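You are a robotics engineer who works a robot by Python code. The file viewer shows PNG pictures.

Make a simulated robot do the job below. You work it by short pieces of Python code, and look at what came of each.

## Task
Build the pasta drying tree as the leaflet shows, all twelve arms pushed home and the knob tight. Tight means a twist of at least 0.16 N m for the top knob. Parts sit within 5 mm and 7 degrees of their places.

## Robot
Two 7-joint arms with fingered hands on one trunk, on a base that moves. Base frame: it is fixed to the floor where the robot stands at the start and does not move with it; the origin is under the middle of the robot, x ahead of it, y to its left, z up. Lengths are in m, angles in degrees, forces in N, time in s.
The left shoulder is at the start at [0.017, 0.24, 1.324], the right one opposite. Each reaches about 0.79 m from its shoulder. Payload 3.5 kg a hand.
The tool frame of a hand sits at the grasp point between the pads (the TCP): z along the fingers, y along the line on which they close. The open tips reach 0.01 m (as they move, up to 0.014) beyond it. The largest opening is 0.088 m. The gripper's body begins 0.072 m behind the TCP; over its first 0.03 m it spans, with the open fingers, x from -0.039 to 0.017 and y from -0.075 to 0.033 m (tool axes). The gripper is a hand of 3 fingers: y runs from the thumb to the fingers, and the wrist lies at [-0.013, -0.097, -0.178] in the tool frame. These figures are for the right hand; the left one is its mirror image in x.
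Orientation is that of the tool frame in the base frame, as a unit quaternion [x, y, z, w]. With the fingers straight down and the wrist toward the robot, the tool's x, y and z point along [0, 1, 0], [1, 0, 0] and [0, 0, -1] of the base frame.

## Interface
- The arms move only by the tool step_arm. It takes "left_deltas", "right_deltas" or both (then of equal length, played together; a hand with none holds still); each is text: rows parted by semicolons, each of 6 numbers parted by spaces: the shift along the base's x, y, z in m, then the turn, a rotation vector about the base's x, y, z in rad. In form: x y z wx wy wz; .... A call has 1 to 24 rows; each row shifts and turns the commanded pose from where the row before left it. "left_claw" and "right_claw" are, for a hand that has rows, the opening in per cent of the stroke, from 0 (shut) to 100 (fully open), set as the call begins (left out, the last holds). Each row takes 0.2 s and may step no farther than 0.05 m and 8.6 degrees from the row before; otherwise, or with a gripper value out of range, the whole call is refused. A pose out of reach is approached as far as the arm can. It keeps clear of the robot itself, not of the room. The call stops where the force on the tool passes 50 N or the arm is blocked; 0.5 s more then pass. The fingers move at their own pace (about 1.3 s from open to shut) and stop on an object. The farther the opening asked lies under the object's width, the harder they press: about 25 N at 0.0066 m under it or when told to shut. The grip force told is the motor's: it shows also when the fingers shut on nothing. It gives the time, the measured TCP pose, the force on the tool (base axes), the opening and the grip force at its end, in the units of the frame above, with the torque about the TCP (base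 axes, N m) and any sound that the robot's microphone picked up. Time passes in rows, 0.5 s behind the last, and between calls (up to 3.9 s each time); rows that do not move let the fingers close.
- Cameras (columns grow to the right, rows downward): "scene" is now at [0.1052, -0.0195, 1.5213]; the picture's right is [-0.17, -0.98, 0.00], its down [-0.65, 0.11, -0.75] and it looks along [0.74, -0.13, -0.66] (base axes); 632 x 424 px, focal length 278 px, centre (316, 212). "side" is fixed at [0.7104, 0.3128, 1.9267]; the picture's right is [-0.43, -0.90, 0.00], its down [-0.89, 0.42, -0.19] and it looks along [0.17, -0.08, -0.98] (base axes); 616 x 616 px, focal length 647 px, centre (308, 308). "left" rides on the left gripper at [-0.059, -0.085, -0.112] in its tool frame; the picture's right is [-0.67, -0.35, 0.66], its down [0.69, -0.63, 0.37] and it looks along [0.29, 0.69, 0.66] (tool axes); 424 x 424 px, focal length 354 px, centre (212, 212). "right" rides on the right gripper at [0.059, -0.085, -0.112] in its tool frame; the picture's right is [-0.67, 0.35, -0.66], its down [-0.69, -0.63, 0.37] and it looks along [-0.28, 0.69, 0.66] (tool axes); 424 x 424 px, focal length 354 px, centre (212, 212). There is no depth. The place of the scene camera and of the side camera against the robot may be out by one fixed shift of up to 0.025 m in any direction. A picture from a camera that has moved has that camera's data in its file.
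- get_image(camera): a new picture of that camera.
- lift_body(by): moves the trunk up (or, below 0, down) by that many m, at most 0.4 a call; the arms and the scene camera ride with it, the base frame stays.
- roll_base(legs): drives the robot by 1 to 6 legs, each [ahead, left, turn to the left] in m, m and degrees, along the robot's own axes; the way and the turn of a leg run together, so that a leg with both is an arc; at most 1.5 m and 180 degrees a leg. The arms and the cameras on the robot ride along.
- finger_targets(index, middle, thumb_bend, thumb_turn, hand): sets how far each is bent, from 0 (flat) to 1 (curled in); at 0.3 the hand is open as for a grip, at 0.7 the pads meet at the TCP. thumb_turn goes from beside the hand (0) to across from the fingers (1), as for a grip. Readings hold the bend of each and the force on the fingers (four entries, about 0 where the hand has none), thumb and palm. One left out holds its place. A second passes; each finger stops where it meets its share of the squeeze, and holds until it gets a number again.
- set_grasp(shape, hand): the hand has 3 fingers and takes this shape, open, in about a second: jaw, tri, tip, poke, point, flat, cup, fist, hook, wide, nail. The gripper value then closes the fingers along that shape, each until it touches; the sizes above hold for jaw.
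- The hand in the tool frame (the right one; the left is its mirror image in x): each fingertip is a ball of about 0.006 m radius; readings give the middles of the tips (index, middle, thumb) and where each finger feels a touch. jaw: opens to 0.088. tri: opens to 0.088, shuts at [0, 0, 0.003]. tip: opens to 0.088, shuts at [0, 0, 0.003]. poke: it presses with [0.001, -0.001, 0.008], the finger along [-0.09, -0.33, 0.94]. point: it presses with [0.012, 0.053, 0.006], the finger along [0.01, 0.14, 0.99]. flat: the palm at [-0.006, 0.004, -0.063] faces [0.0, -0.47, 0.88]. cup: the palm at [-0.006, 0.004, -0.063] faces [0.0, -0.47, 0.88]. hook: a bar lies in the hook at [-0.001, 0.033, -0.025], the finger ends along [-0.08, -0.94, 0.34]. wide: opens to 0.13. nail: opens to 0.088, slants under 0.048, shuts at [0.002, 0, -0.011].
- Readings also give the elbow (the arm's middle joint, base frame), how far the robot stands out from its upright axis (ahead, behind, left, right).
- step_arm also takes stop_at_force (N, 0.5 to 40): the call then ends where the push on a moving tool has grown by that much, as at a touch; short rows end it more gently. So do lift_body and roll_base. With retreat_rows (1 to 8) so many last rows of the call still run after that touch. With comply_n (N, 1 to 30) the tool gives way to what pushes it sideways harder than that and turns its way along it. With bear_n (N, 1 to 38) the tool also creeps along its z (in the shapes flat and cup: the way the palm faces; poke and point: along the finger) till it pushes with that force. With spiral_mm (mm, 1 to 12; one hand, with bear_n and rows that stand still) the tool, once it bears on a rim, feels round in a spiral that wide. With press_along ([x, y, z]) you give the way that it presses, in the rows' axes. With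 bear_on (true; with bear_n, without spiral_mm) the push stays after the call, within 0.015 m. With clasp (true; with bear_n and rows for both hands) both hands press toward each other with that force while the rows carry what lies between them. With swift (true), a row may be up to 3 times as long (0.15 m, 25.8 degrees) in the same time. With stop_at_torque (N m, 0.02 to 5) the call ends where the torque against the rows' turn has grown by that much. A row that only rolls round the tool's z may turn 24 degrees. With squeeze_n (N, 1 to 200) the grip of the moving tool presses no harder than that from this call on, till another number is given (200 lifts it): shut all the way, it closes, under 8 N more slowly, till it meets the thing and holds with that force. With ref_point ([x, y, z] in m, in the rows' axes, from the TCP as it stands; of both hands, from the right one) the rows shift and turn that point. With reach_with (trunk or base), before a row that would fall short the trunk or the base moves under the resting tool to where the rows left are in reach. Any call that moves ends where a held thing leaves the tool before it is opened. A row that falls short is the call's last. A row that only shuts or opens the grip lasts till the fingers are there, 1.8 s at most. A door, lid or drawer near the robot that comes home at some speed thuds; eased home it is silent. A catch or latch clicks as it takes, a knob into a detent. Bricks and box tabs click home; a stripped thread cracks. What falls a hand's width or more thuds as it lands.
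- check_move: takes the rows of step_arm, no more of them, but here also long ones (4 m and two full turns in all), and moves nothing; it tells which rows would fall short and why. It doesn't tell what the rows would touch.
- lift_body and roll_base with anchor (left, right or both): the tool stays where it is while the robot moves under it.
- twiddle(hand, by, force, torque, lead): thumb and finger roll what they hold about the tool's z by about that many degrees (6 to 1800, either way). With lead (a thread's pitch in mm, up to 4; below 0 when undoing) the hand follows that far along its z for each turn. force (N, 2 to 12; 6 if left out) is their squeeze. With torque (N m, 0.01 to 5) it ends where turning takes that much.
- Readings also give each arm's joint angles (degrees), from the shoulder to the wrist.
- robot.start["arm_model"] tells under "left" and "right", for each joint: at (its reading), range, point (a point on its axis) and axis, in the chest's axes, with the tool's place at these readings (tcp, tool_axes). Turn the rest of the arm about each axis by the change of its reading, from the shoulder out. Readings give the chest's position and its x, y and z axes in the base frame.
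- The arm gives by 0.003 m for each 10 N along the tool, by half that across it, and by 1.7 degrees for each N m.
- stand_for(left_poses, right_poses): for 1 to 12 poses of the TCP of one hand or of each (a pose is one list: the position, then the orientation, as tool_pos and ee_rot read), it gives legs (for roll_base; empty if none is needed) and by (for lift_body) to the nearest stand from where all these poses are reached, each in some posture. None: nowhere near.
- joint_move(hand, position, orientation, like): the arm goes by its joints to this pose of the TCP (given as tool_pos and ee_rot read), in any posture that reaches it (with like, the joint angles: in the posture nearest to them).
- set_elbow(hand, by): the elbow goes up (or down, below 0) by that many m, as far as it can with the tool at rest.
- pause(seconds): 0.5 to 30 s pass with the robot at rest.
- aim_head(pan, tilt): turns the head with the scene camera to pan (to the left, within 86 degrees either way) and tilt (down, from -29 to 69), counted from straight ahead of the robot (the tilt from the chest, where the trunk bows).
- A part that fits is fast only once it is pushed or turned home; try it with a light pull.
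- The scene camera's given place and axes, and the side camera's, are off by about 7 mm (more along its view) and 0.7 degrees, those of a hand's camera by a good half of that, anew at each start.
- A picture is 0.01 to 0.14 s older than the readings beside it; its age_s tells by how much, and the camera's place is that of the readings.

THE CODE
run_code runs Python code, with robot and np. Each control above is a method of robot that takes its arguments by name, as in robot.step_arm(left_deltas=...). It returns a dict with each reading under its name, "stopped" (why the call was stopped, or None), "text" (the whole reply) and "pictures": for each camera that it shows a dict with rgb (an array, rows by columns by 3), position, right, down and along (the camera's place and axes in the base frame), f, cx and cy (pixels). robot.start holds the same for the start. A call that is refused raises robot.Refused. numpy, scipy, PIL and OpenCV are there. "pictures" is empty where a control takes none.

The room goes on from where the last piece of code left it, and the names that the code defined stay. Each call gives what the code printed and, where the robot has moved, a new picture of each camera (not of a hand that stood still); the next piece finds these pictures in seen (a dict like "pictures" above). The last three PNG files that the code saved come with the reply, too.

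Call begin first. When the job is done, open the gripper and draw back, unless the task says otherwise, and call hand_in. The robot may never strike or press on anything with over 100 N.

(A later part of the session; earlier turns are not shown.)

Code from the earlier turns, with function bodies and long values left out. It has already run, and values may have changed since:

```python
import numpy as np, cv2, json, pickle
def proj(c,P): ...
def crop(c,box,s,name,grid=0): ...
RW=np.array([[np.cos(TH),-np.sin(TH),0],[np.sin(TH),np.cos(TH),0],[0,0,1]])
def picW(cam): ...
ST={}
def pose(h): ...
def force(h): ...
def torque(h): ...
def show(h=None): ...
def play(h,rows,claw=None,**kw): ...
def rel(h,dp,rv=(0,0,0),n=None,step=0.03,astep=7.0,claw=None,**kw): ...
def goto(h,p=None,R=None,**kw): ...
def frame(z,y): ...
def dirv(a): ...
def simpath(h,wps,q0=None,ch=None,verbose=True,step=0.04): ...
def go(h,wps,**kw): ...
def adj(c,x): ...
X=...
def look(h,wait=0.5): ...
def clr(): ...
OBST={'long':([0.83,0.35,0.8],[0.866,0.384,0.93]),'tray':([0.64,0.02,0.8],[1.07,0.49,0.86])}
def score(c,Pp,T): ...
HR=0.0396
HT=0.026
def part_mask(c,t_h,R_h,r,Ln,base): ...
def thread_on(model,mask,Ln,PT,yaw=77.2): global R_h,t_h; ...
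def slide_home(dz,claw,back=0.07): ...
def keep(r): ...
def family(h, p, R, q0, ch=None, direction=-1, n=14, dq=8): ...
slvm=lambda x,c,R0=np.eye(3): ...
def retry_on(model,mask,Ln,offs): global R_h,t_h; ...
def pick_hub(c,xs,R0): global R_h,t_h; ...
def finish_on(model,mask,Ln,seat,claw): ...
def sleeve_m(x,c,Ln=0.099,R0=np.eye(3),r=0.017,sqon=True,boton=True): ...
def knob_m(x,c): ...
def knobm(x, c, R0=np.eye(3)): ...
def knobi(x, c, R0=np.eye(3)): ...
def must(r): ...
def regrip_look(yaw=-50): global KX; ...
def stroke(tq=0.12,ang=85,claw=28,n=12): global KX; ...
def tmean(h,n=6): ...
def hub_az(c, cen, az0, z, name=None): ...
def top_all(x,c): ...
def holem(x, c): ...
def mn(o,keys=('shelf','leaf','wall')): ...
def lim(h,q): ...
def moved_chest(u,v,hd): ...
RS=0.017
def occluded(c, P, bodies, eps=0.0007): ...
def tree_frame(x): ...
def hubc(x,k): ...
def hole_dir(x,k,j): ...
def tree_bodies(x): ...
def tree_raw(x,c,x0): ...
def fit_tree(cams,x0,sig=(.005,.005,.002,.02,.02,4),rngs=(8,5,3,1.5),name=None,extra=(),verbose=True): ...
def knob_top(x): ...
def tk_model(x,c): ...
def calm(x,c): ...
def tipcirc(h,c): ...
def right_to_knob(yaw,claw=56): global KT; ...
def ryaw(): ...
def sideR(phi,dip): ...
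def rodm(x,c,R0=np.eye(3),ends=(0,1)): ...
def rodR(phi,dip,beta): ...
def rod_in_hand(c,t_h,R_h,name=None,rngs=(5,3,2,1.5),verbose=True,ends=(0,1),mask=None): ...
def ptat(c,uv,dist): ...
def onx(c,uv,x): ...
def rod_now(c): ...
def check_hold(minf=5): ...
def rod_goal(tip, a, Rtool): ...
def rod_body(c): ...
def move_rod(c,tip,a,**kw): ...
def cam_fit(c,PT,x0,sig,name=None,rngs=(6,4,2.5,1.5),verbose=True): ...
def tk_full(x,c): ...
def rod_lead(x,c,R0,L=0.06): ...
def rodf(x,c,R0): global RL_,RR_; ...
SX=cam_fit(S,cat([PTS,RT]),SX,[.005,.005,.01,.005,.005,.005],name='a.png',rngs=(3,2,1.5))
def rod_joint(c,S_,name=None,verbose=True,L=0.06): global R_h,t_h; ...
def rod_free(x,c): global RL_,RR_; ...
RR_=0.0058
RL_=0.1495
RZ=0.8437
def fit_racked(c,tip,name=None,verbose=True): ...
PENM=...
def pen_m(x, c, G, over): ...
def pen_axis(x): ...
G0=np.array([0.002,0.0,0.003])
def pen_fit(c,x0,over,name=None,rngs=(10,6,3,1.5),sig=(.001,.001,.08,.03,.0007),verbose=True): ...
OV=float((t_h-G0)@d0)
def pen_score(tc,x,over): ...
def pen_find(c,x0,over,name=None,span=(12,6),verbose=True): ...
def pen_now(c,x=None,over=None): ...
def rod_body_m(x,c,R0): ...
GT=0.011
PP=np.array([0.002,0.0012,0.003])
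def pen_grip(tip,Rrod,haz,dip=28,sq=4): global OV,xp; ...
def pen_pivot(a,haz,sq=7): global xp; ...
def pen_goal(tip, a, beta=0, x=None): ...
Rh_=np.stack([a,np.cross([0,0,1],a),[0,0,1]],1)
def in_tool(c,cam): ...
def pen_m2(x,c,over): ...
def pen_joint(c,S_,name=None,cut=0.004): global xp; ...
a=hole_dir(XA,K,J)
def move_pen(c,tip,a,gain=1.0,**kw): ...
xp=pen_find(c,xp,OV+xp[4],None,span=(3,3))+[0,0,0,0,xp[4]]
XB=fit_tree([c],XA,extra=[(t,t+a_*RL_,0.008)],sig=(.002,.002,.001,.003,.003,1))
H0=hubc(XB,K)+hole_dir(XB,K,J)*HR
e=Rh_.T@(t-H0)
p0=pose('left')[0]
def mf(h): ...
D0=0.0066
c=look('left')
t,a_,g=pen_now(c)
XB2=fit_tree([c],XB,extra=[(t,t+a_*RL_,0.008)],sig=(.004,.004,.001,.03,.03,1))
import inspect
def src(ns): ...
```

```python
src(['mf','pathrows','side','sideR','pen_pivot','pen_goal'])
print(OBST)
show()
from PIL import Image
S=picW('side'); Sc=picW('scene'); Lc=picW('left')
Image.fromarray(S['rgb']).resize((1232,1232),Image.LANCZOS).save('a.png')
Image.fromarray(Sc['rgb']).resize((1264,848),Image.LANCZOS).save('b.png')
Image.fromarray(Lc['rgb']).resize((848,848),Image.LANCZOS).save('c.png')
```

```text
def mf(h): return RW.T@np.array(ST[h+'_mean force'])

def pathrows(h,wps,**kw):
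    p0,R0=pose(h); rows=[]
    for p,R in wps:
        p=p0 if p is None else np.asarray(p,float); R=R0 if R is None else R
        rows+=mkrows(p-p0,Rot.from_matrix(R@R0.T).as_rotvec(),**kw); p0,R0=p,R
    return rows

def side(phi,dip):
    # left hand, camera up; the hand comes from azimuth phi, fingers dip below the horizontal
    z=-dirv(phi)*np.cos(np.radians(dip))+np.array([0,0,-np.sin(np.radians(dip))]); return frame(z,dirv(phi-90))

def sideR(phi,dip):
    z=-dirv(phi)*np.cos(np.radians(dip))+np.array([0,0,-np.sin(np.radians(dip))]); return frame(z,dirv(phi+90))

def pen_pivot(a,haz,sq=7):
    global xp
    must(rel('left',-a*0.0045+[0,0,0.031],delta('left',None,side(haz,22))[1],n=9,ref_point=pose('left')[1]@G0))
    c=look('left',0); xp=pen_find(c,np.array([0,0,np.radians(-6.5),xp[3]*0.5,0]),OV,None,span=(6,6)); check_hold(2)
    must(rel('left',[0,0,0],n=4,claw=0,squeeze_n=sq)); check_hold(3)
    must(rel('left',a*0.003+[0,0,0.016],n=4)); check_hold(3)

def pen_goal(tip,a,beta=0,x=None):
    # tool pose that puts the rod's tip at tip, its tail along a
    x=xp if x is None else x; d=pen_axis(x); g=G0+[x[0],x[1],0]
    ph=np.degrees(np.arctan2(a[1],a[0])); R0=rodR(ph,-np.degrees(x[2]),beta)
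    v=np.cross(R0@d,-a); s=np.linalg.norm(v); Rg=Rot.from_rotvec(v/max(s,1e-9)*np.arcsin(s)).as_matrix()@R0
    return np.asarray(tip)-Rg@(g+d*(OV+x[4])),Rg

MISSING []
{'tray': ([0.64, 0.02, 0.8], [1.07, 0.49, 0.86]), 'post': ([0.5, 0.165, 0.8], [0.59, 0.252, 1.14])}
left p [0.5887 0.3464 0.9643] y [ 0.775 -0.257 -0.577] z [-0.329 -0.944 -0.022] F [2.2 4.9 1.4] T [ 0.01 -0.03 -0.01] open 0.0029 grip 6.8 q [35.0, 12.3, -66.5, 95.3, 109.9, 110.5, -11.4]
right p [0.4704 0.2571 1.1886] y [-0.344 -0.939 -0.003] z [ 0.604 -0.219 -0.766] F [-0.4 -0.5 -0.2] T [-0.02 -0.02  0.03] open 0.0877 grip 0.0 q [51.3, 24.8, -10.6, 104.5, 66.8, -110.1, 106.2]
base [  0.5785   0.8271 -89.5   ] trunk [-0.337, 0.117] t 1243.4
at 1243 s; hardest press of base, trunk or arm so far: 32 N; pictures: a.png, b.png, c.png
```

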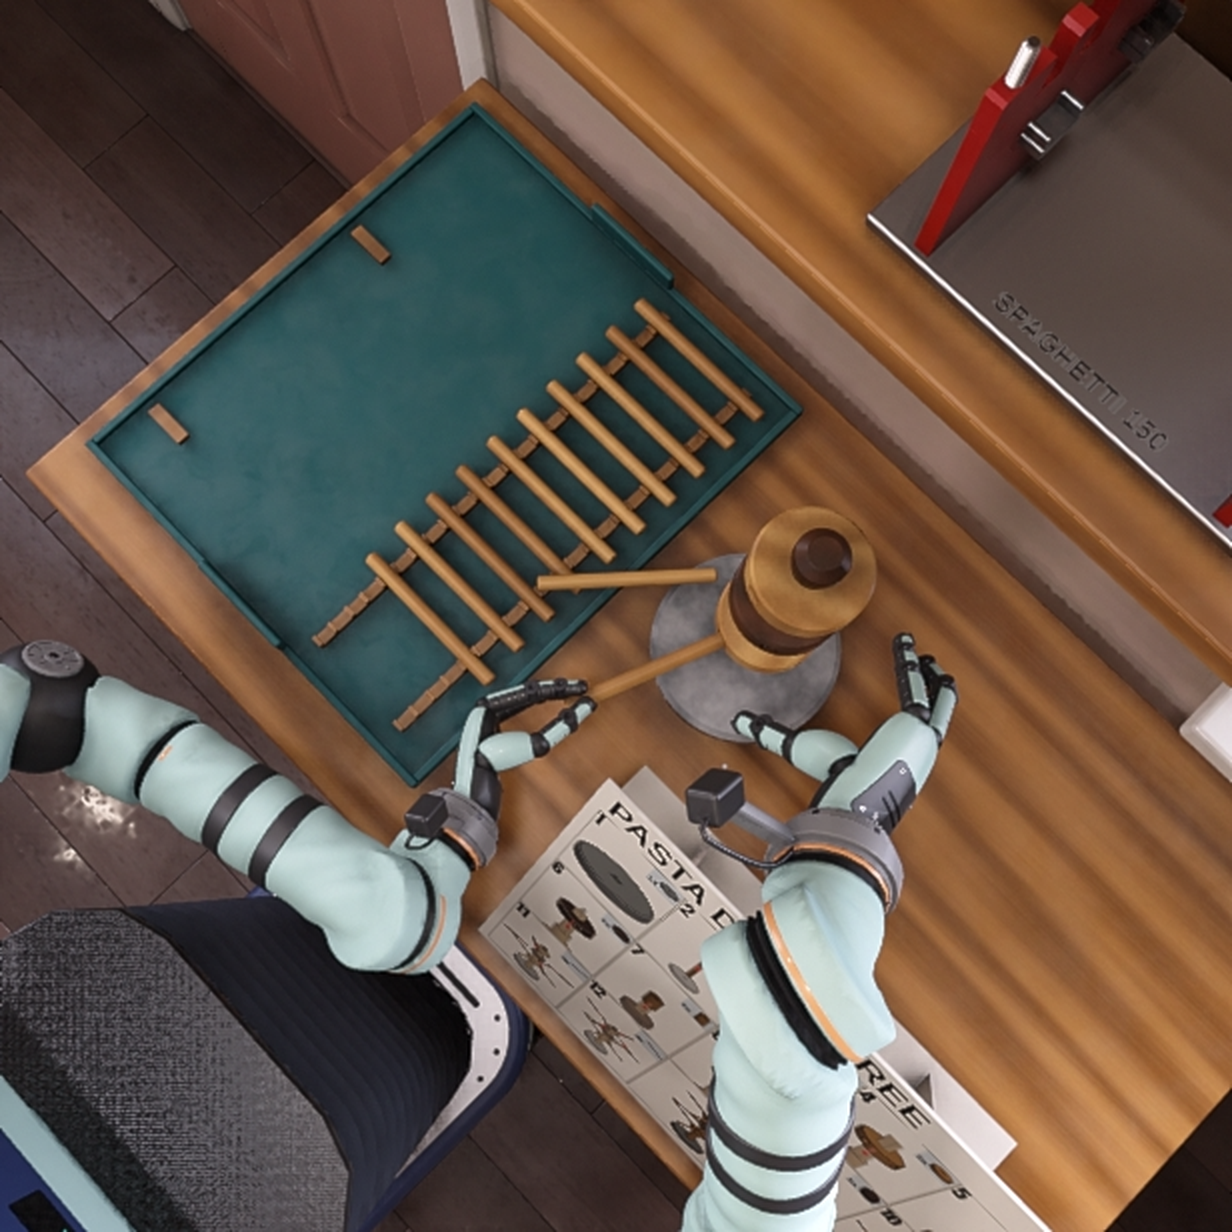

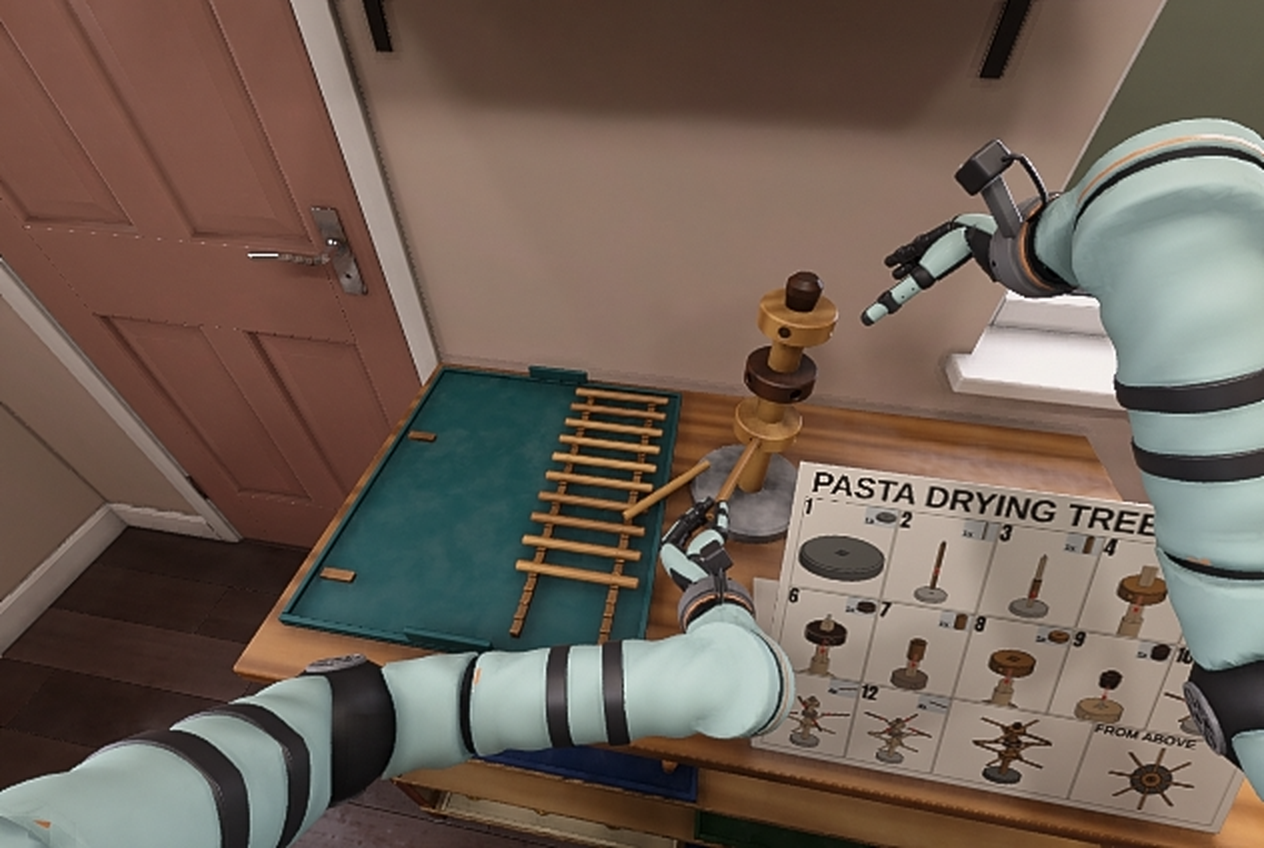

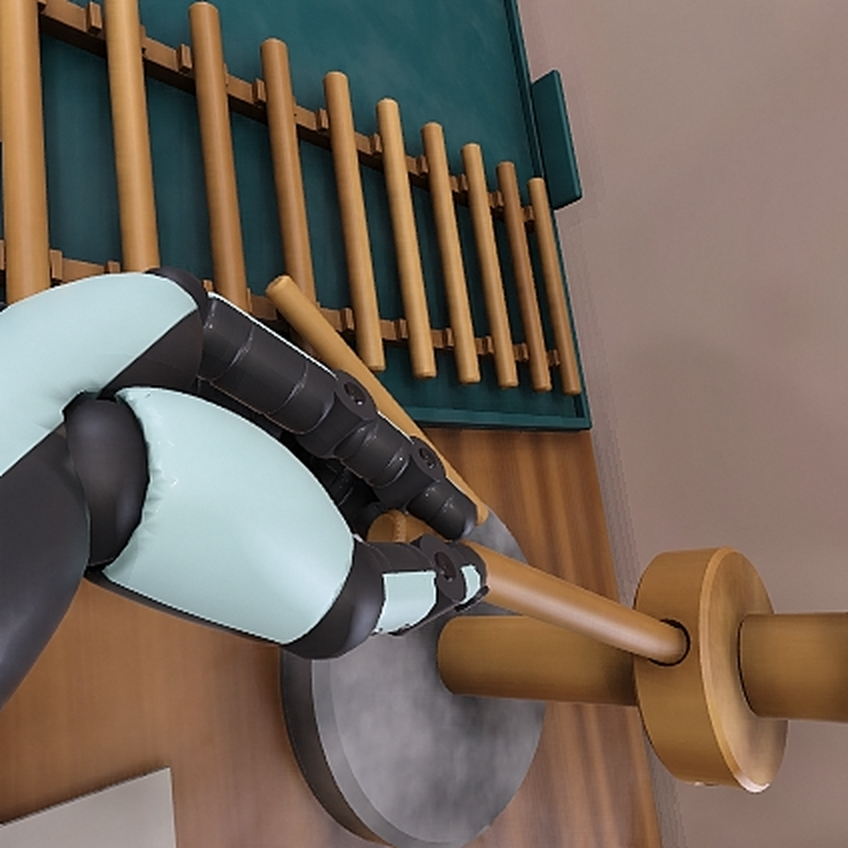

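```python
def tree_now(name=None,x0=None,verbose=False):
    S=adj(picW('side'),SX); return S
for i in range(9):
    must(rel('left',a*0.0015,n=1)); must(rel('left',[0,0,0],n=3))
    c=look('left',0); t,a_,g=pen_now(c)
    c['mask']=PENM
    X=fit_tree([c],X if i else XB+[-0.004,-0.011,0,-0.017,-0.05,0],sig=(.005,.005,.001,.02,.02,1),extra=[(t,t+a_*RL_,0.008)],verbose=False)
    print(i,'tip',(Rh_.T@(t-H0)*1000).round(1),'F',(Rh_.T@mf('left')).round(2),'hub',(Rh_.T@(hubc(X,0)-hubc(XB,0))*1000).round(1),'r tip %.1f'%(1000*(t-hubc(X,0))@a),np.degrees(X[3:5]).round(1))
    if Rh_[:,0]@mf('left')<-1.5: break
```

```text
0 tip [-31.4   0.7   0.8] F [3.71 0.08 1.56] hub [-7.7 -0.2  1.1] r tip 15.9 [-1.2 -0.7]
1 tip [-31.3   2.   -0.1] F [1.74 0.28 0.83] hub [-7.7  1.5  0.6] r tip 16.0 [-1.1 -0.3]
2 tip [-29.    1.1   0. ] F [1.24 0.3  0.71] hub [-5.7  0.1  0.2] r tip 16.3 [-0.9 -0.7]
3 tip [-27.1   0.7  -0.8] F [ 0.65 -0.21  0.27] hub [-3.3 -0.2 -0.8] r tip 15.8 [-0.7 -0.9]
4 tip [-26.7   0.7   0.1] F [ 0.26  0.02 -0.2 ] hub [-3.6 -0.  -0.3] r tip 16.5 [-0.5  0.1]
5 tip [-24.9   0.8  -0.3] F [ 0.22  0.04 -0.13] hub [-2.4 -0.1 -1.1] r tip 17.1 [-0.1  1.2]
6 tip [-25.1   1.   -0.3] F [ 0.07 -0.1  -0.06] hub [-3.2  0.1 -0.6] r tip 17.7 [-0.2  0.6]
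7 tip [-22.5   0.9  -1.4] F [ 0.05 -0.12 -0.02] hub [-2.4  0.5 -1.4] r tip 19.5 [-0.   1.2]
8 tip [-20.5   0.8   0.3] F [ 0.    0.02 -0.17] hub [-3.1 -0.3 -1. ] r tip 22.1 [0.  1.4]
at 1255 s; hardest press of base, trunk or arm so far: 32 N; pictures: scene, left, side
```

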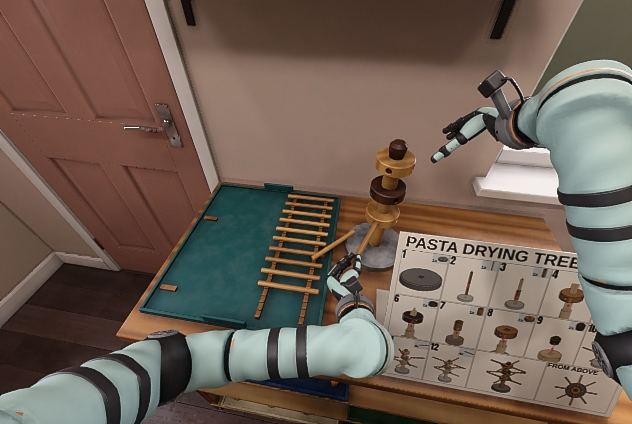

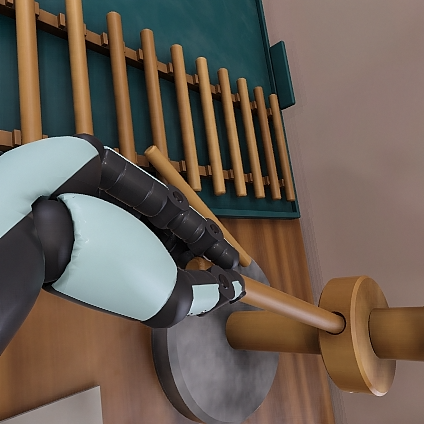

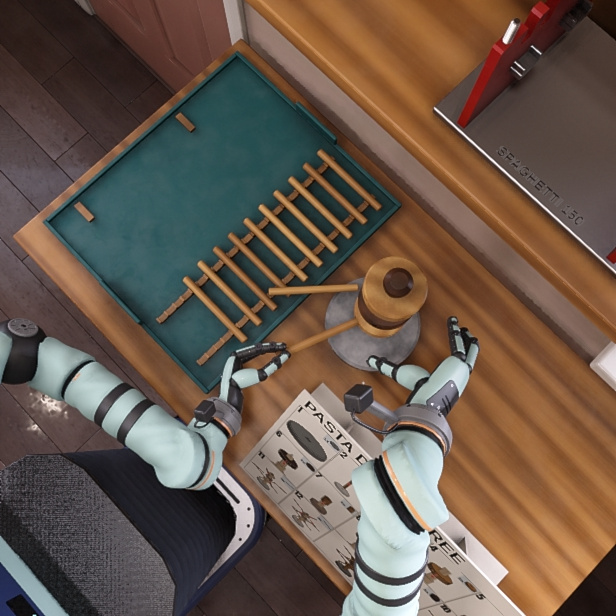

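```python
must(rel('left',-a*0.0055,n=4,stop_at_force=2))
print('F',(Rh_.T@force('left')).round(2))
keep(robot.set_grasp(shape='flat',hand='right'))
print(ST['right_fingertips'],ST['right_bend'])
PALM=np.array([-0.006,0.004,-0.063]); PN=np.array([0,-0.47,0.88]); PN/=np.linalg.norm(PN); PF=np.array([0,PN[2],-PN[1]])
for t in ST['right_fingertips']: print('tip below palm %.4f along %.4f side %.4f'%((t-PALM)@PN,(t-PALM)@PF,(t-PALM)[0]))
def palmR(psi,pit=0):
    f=dirv(psi)*np.cos(np.radians(pit))+np.array([0,0,np.sin(np.radians(pit))]); n=np.cross(np.cross([0,0,1.],dirv(psi)),f)*-1
    n=n if n[2]<0 else -n
    return frame(PN[2]*n+PF[2]*f,PN[1]*n+PF[1]*f)
KT=knob_top(XB); print(KT)
for psi in (-90,-70,-50,-30,-10):
    R=palmR(psi); p=KT-R@PALM
    print(psi,(R@PN).round(2)); simpath('right',[(p+[0,0,0.04],R),(p,R)])
```

```text
F [ 0.29  0.31 -0.2 ]
[[0.0084, 0.0758, -0.0145], [-0.0093, 0.0846, -0.0121], [0.0429, 0.0431, -0.0379]] [0.04, 0.04, 0.32, 0.07]
tip below palm 0.0090 along 0.0862 side 0.0144
tip below palm 0.0069 along 0.0951 side -0.0033
tip below palm 0.0037 along 0.0463 side 0.0489
[0.5365 0.2082 1.1546]
-90 [-0. -0. -1.]
   [0.543 0.182 1.137] [ 64.  21. -41.  84.  31. -88.  82.] err 0.000 0.0 {'counter': 0.24, 'wall': 0.161, 'shelf': 0.132, 'leaf': 0.08, 'tray': 0.27, 'post': -0.012} elbow [0.31 0.51 1.16]
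   [0.543 0.182 1.097] [ 61.  21. -44.  83.  27. -84.  84.] err 0.000 0.0 {'counter': 0.247, 'wall': 0.161, 'shelf': 0.188, 'leaf': 0.056, 'tray': 0.233, 'post': -0.02} elbow [0.31 0.52 1.14]
-70 [ 0.  0. -1.]
   [0.551 0.186 1.137] [ 60.  25. -35.  86.  41. -69.  54.] err 0.000 0.0 {'counter': 0.236, 'wall': 0.167, 'shelf': 0.132, 'leaf': 0.075, 'tray': 0.272, 'post': -0.012} elbow [0.28 0.52 1.14]
   [0.551 0.186 1.097] [ 57.  24. -37.  85.  36. -64.  54.] err 0.000 0.0 {'counter': 0.243, 'wall': 0.167, 'shelf': 0.185, 'leaf': 0.051, 'tray': 0.236, 'post': -0.02} elbow [0.28 0.53 1.12]
-50 [-0. -0. -1.]
   [0.558 0.192 1.137] [ 58.  24. -26.  81.  64. -61.  18.] err 0.000 0.0 {'counter': 0.23, 'wall': 0.179, 'shelf': 0.133, 'leaf': 0.066, 'tray': 0.275, 'post': -0.012} elbow [0.28 0.52 1.13]
   [0.558 0.192 1.097] [ 54.  23. -28.  79.  61. -56.  14.] err 0.000 0.0 {'counter': 0.234, 'wall': 0.179, 'shelf': 0.169, 'leaf': 0.041, 'tray': 0.239, 'post': -0.02} elbow [0.28 0.54 1.12]
-30 [ 0. -0. -1.]
   [0.562 0.2   1.137] [ 60.  18. -14.  68.  89. -73. -14.] err 0.000 0.0 {'counter': 0.225, 'wall': 0.197, 'shelf': 0.114, 'leaf': 0.058, 'tray': 0.277, 'post': -0.012} elbow [0.31 0.52 1.14]
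   [0.562 0.2   1.097] [ 56.  16. -14.  66.  88. -70. -20.] err 0.000 0.0 {'counter': 0.237, 'wall': 0.197, 'shelf': 0.149, 'leaf': 0.036, 'tray': 0.241, 'post': -0.02} elbow [0.31 0.53 1.12]
-10 [ 0. -0. -1.]
   [0.563 0.21  1.137] [ 69.  13.  -4.  46. 107. -94. -34.] err 0.000 0.0 {'counter': 0.22, 'wall': 0.201, 'shelf': 0.096, 'leaf': 0.056, 'tray': 0.279, 'post': -0.012} elbow [0.34 0.5  1.18]
   [0.563 0.21  1.097] [ 66.  12.  -3.  44. 105. -92. -39.] err 0.000 0.0 {'counter': 0.247, 'wall': 0.201, 'shelf': 0.135, 'leaf': 0.048, 'tray': 0.243, 'post': -0.02} elbow [0.34 0.51 1.16]
at 1258 s; hardest press of base, trunk or arm so far: 32 N; pictures: scene, right, left, side
```

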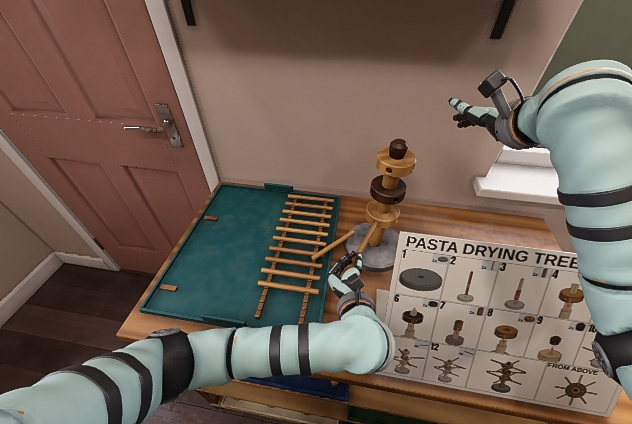

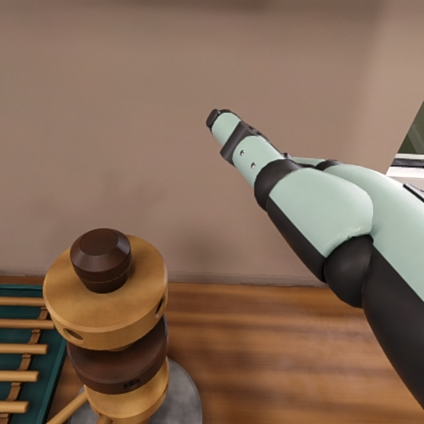

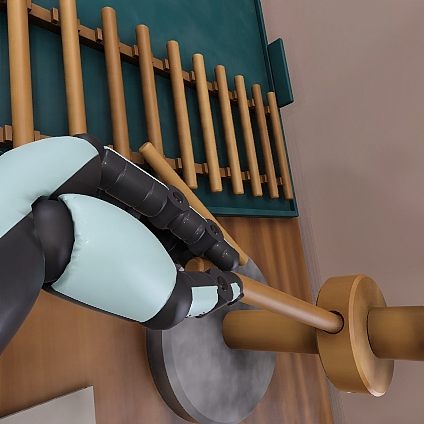

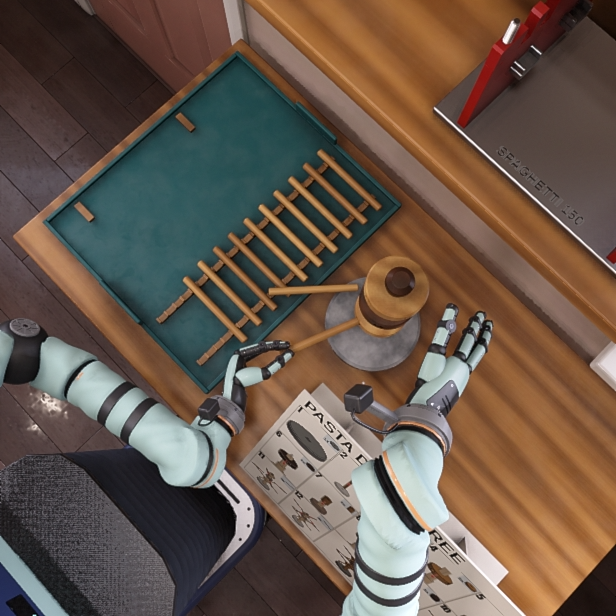

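```python
RPm=palmR(-55); p=KT-RPm@PALM
p0,R0=pose('right'); print('palm now',p0+R0@PALM)
wps=[(p0+[0,0,0.0],R0),(p+[0,0,0.075],RPm),(p+[0,0,0.025],RPm)]
simpath('right',wps[1:])
must(go('right',wps[1:],stop_at_force=4)); clr(); show('right')
Sc=picW('scene'); S=picW('side'); Rc=picW('right')
u,v=proj(Sc,KT[None])[0][:2] if np.ndim(proj(Sc,KT[None]))>1 else proj(Sc,KT)
print(u,v)
Image.fromarray(Sc['rgb'][60:220,320:520]).resize((1000,800),Image.LANCZOS).save('a.png')
Image.fromarray(S['rgb'][200:400,320:520]).resize((800,800),Image.LANCZOS).save('b.png')
```

```text
palm now [0.4259 0.2668 1.2325]
   [0.556 0.19  1.172] [ 61.  24. -26.  83.  60. -67.  29.] err 0.000 0.0 {'counter': 0.235, 'wall': 0.176, 'shelf': 0.113, 'leaf': 0.087, 'tray': 0.307, 'post': 0.008} elbow [0.28 0.52 1.15]
   [0.556 0.19  1.122] [ 56.  23. -28.  82.  55. -60.  26.] err 0.000 0.0 {'counter': 0.244, 'wall': 0.176, 'shelf': 0.153, 'leaf': 0.059, 'tray': 0.261, 'post': -0.013} elbow [0.28 0.53 1.13]
left {'counter': 0.094, 'wall': 0.364, 'shelf': 0.41, 'leaf': 0.027, 'tray': 0.06, 'post': 0.09} elbow [0.85 0.63 1.02]
right {'counter': 0.245, 'wall': 0.177, 'shelf': 0.153, 'leaf': 0.061, 'tray': 0.262, 'post': -0.012} elbow [0.28 0.53 1.12]
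right p [0.5576 0.1906 1.1229] y [ 0.506 -0.724  0.468] z [ 0.269 -0.383 -0.884] F [ 0.2 -1.1  0. ] T [0.01 0.01 0.01] open 0.0001 grip 0.1 q [56.5, 23.4, -28.4, 82.7, 55.3, -60.7, 26.6]
392.6610646038133 150.04354362570407
at 1264 s; hardest press of base, trunk or arm so far: 32 N; pictures: scene, right, side, a.png, b.png
```

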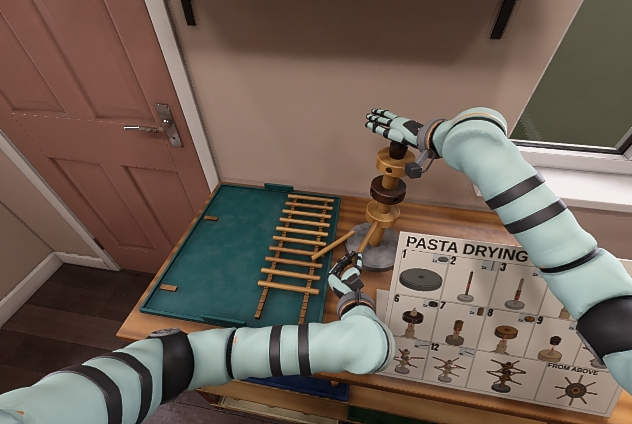

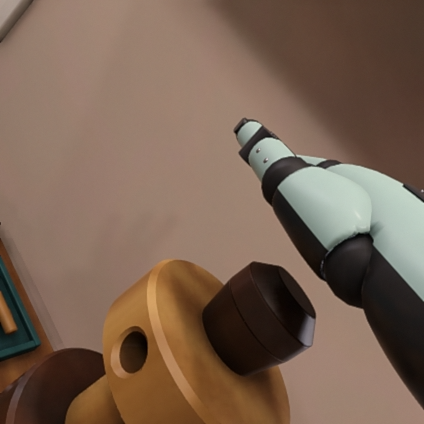

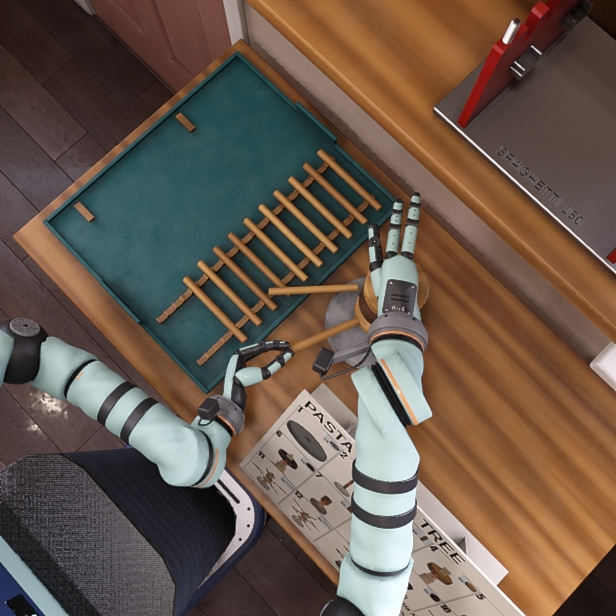

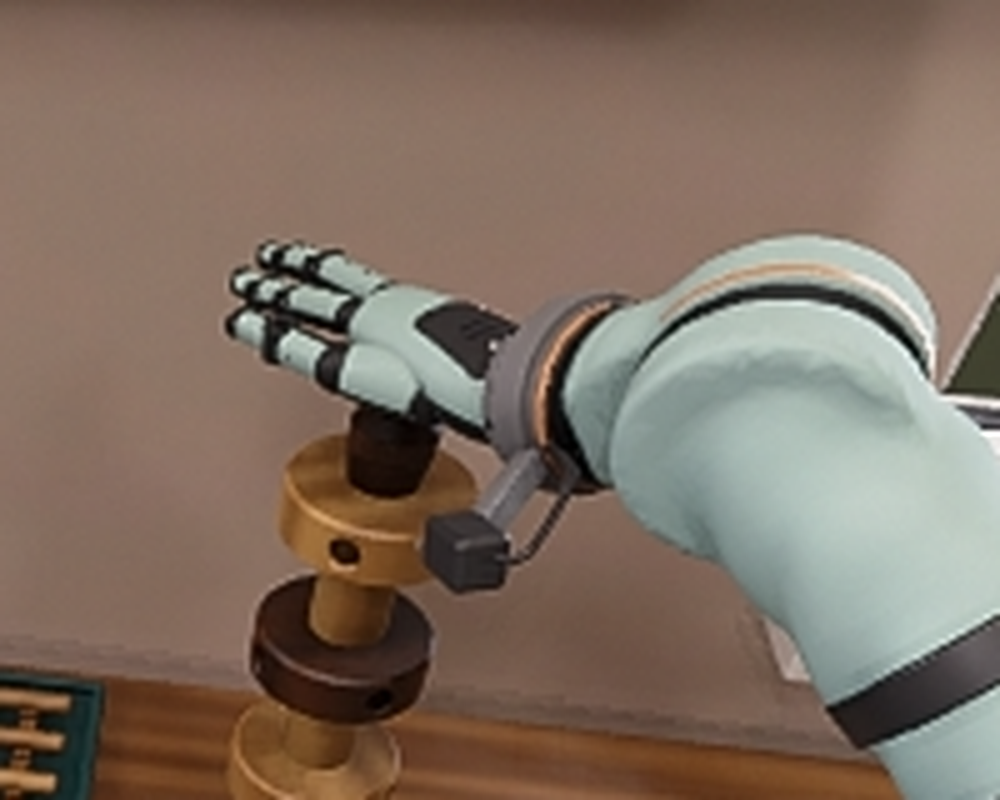

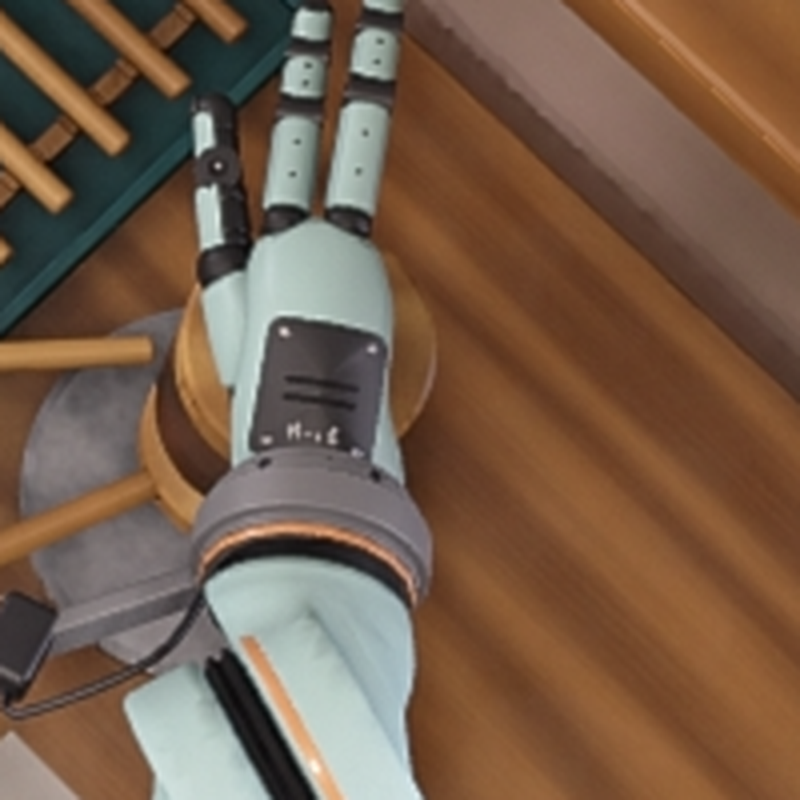

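```python
PK=PALM+PF*0.008+np.array([-0.002,0,0])
p=KT-RPm@PK
must(goto('right',p+[0,0,0.018],RPm,stop_at_force=2))
r=rel('right',[0,0,-0.026],n=13,stop_at_force=2)
keep(robot.pause(seconds=0.6))
p1,R1=pose('right'); print('palm pt rel knob top',(p1+R1@PK-KT)*1000, 'F',mf('right'),'T',torque('right'),ST['right_finger forces'],ST.get('right_touch'),'left F',mf('left'))
```

```text
STOPPED: stopped in row 10 (right hand): the force on the tool changed by as much as was asked; the commanded pose now 
palm pt rel knob top [0.0471 0.2295 2.3978] F [-0.1576  0.1902  1.12  ] T [ 0.0032  0.0095 -0.01  ] [0.0, 0.0, 0.0, 0.0, 0.0, 1.2] None left F [-0.0626  0.2215 -0.17  ]
at 1269 s; hardest press of base, trunk or arm so far: 32 N; pictures: scene, right, side
```

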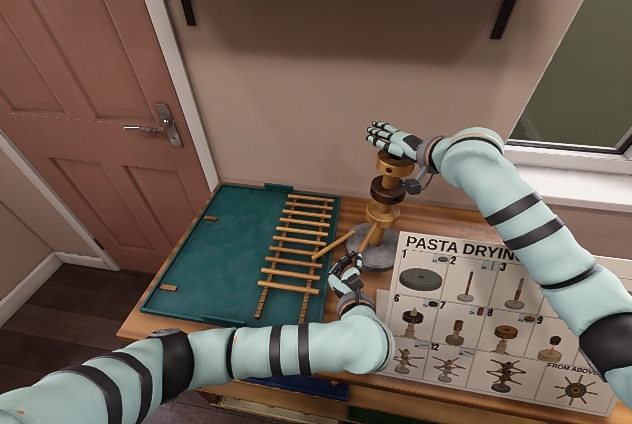

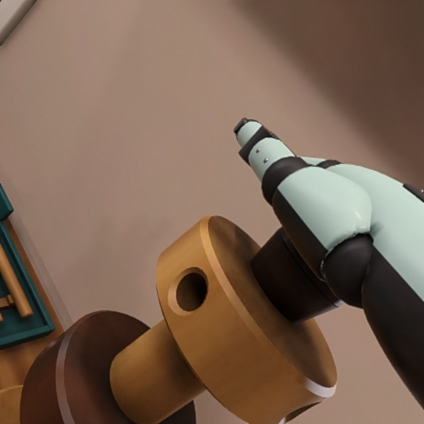

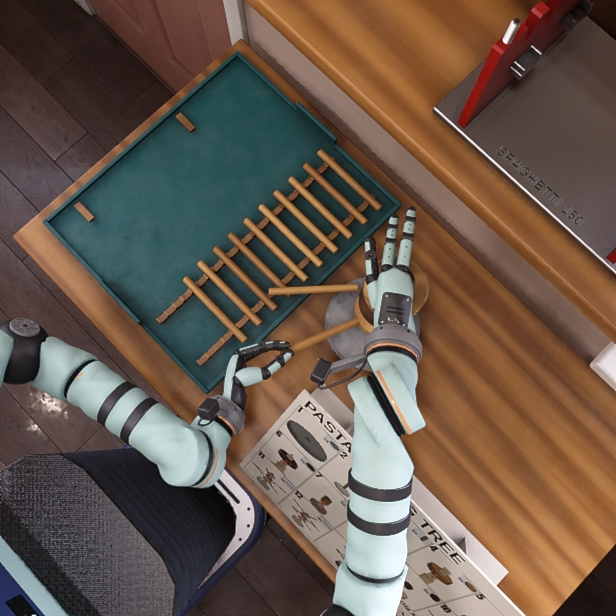

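```python
for bn in (10,18,26):
    must(rel('right',[0,0,0],n=6,bear_n=bn,bear_on=True))
    p1,R1=pose('right'); print(bn,'palm pt',((p1+R1@PK-KT)*1000).round(1),'F',mf('right').round(1),'T',torque('right').round(2),ST['right_finger forces'],'left F',mf('left').round(1))
    assert np.linalg.norm(mf('right')[:2])<5
```

```text
10 palm pt [-0.2  1.7 -0.7] F [0.6 0.1 7.9] T [0.12 0.16 0.02] [0.1, 0.0, 0.0, 0.0, 0.0, 9.5] left F [ 0.   0.  -0.3]
18 palm pt [-0.6  1.9 -1.2] F [ 0.3  0.5 16.4] T [ 0.28  0.3  -0.02] [0.0, 0.1, 0.1, 0.0, 0.0, 18.3] left F [ 0.1  0.2 -0.3]
26 palm pt [0.3 2.6 0.1] F [ 0.2  0.2 24.6] T [0.35 0.38 0.03] [0.0, 0.0, 0.0, 0.0, 0.0, 25.3] left F [ 0.1 -0.1 -0.2]
at 1273 s; hardest press of base, trunk or arm so far: 32 N; pictures: scene, side
```

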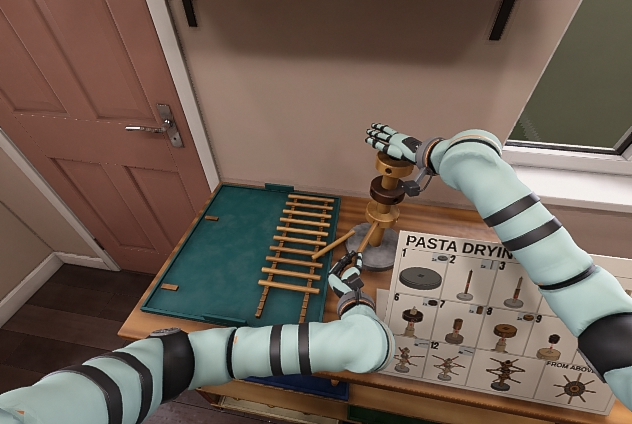

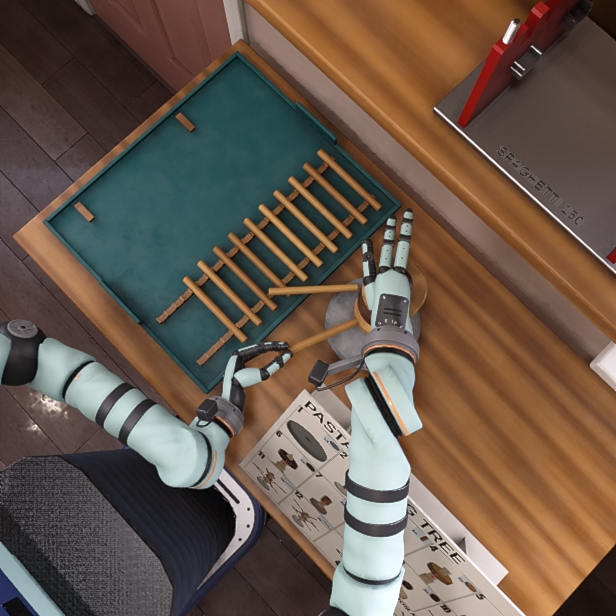

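```python
pA=pose('left')[0].copy()
for i in range(14):
    rows=[np.r_[-a*0.001,0,0,0]]+[np.zeros(6)]*3
    must(play('left',rows))
    F=Rh_.T@mf('left'); 
    print(i,'trav %.1f'%(-(pose('left')[0]-pA)@a*1000),'F',F.round(1),'R',(Rh_.T@mf('right')).round(1),ST['left_finger forces'],ST['left_opening'])
    if F[0]>13 or np.linalg.norm(F[1:])>5: break
c=look('left',0)
```

```text
0 trav 0.9 F [ 0.9 -0.1 -0.2] R [ 0.2 -0.4 25.1] [2.0, 6.4, 0.0, 0.1, 5.6, 0.1] 0.0033
1 trav 1.1 F [ 4.6 -0.1  0.3] R [-1.5 -0.7 24.7] [1.8, 6.8, 0.0, 0.0, 6.6, 0.1] 0.0035
2 trav 2.0 F [ 5.3 -0.2 -0. ] R [-1.8 -0.2 24.7] [1.8, 7.1, 0.0, 0.0, 6.7, 0.1] 0.0035
3 trav 2.9 F [ 5.  -0.1 -0. ] R [-1.2 -0.8 24.6] [1.5, 7.8, 0.0, 0.1, 7.5, 0.0] 0.0013
4 trav 3.1 F [ 5.9 -0.2  0. ] R [-2.1 -0.6 24.4] [1.6, 7.9, 0.1, 0.0, 7.6, 0.1] 0.001
STOPPED: stopped in row 4 (left hand): the held thing left the tool; the commanded pose is now the measured one
Traceback (most recent call last):
  File "code222", line 5, in <module>
    must(play('left',rows))
    ~~~~^^^^^^^^^^^^^^^^^^^
  File "code130", line 2, in must
    assert r is not None and not r['stopped'], 'stopped or not run'
           ^^^^^^^^^^^^^^^^^^^^^^^^^^^^^^^^^^
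AssertionError: stopped or not run
at 1280 s; hardest press of base, trunk or arm so far: 32 N; pictures: scene, left, side
```

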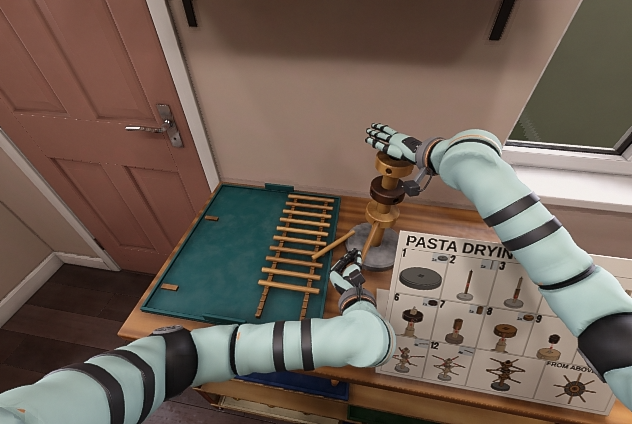

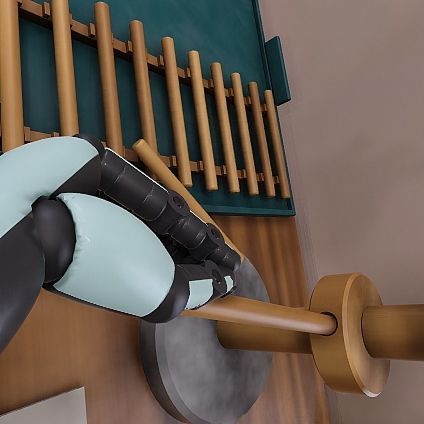

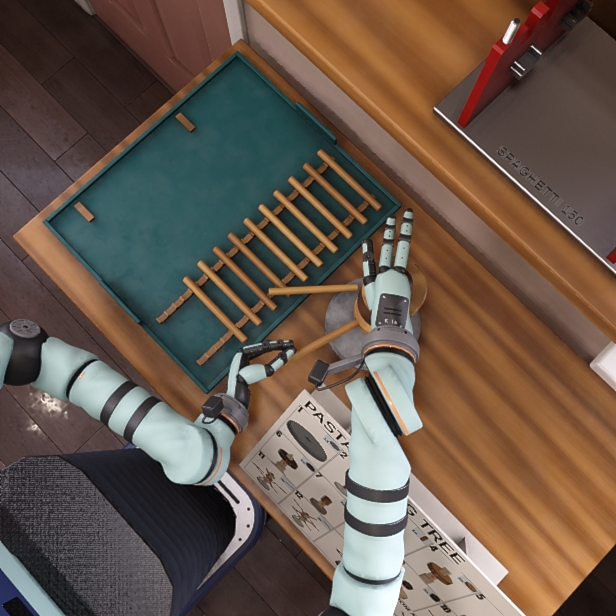

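```python
show('left'); print(ST['left_finger forces'],ST['left_fingertips'])
Image.fromarray(picW('left')['rgb']).resize((1060,1060),Image.LANCZOS).save('a.png')
must(rel('left',a*0.035+[0,0,0.003],n=7,stop_at_force=3))
must(rel('left',[0,0,0],n=3,claw=40,squeeze_n=200))
c=look('left'); S=picW('side')
Image.fromarray(c['rgb']).resize((1060,1060),Image.LANCZOS).save('b.png')
Image.fromarray(S['rgb'][260:420,240:440]).resize((1000,800),Image.LANCZOS).save('c.png')
```

```text
left p [0.5913 0.346  0.9635] y [ 0.774 -0.259 -0.577] z [-0.331 -0.944 -0.019] F [0.6 0.1 0.4] T [-0.04  0.03  0.02] open 0.0001 grip 7.5 q [35.5, 12.6, -66.8, 94.8, 110.7, 110.1, -10.5]
[0.0, 0.0, 0.1, 0.0, 0.0, 0.0] [[-0.0051, 0.0018, 0.0035], [0.0097, 0.0034, 0.0015], [0.0005, -0.0049, 0.0009]]
at 1284 s; hardest press of base, trunk or arm so far: 32 N; pictures: scene, left, side, a.png, b.png, c.png
```

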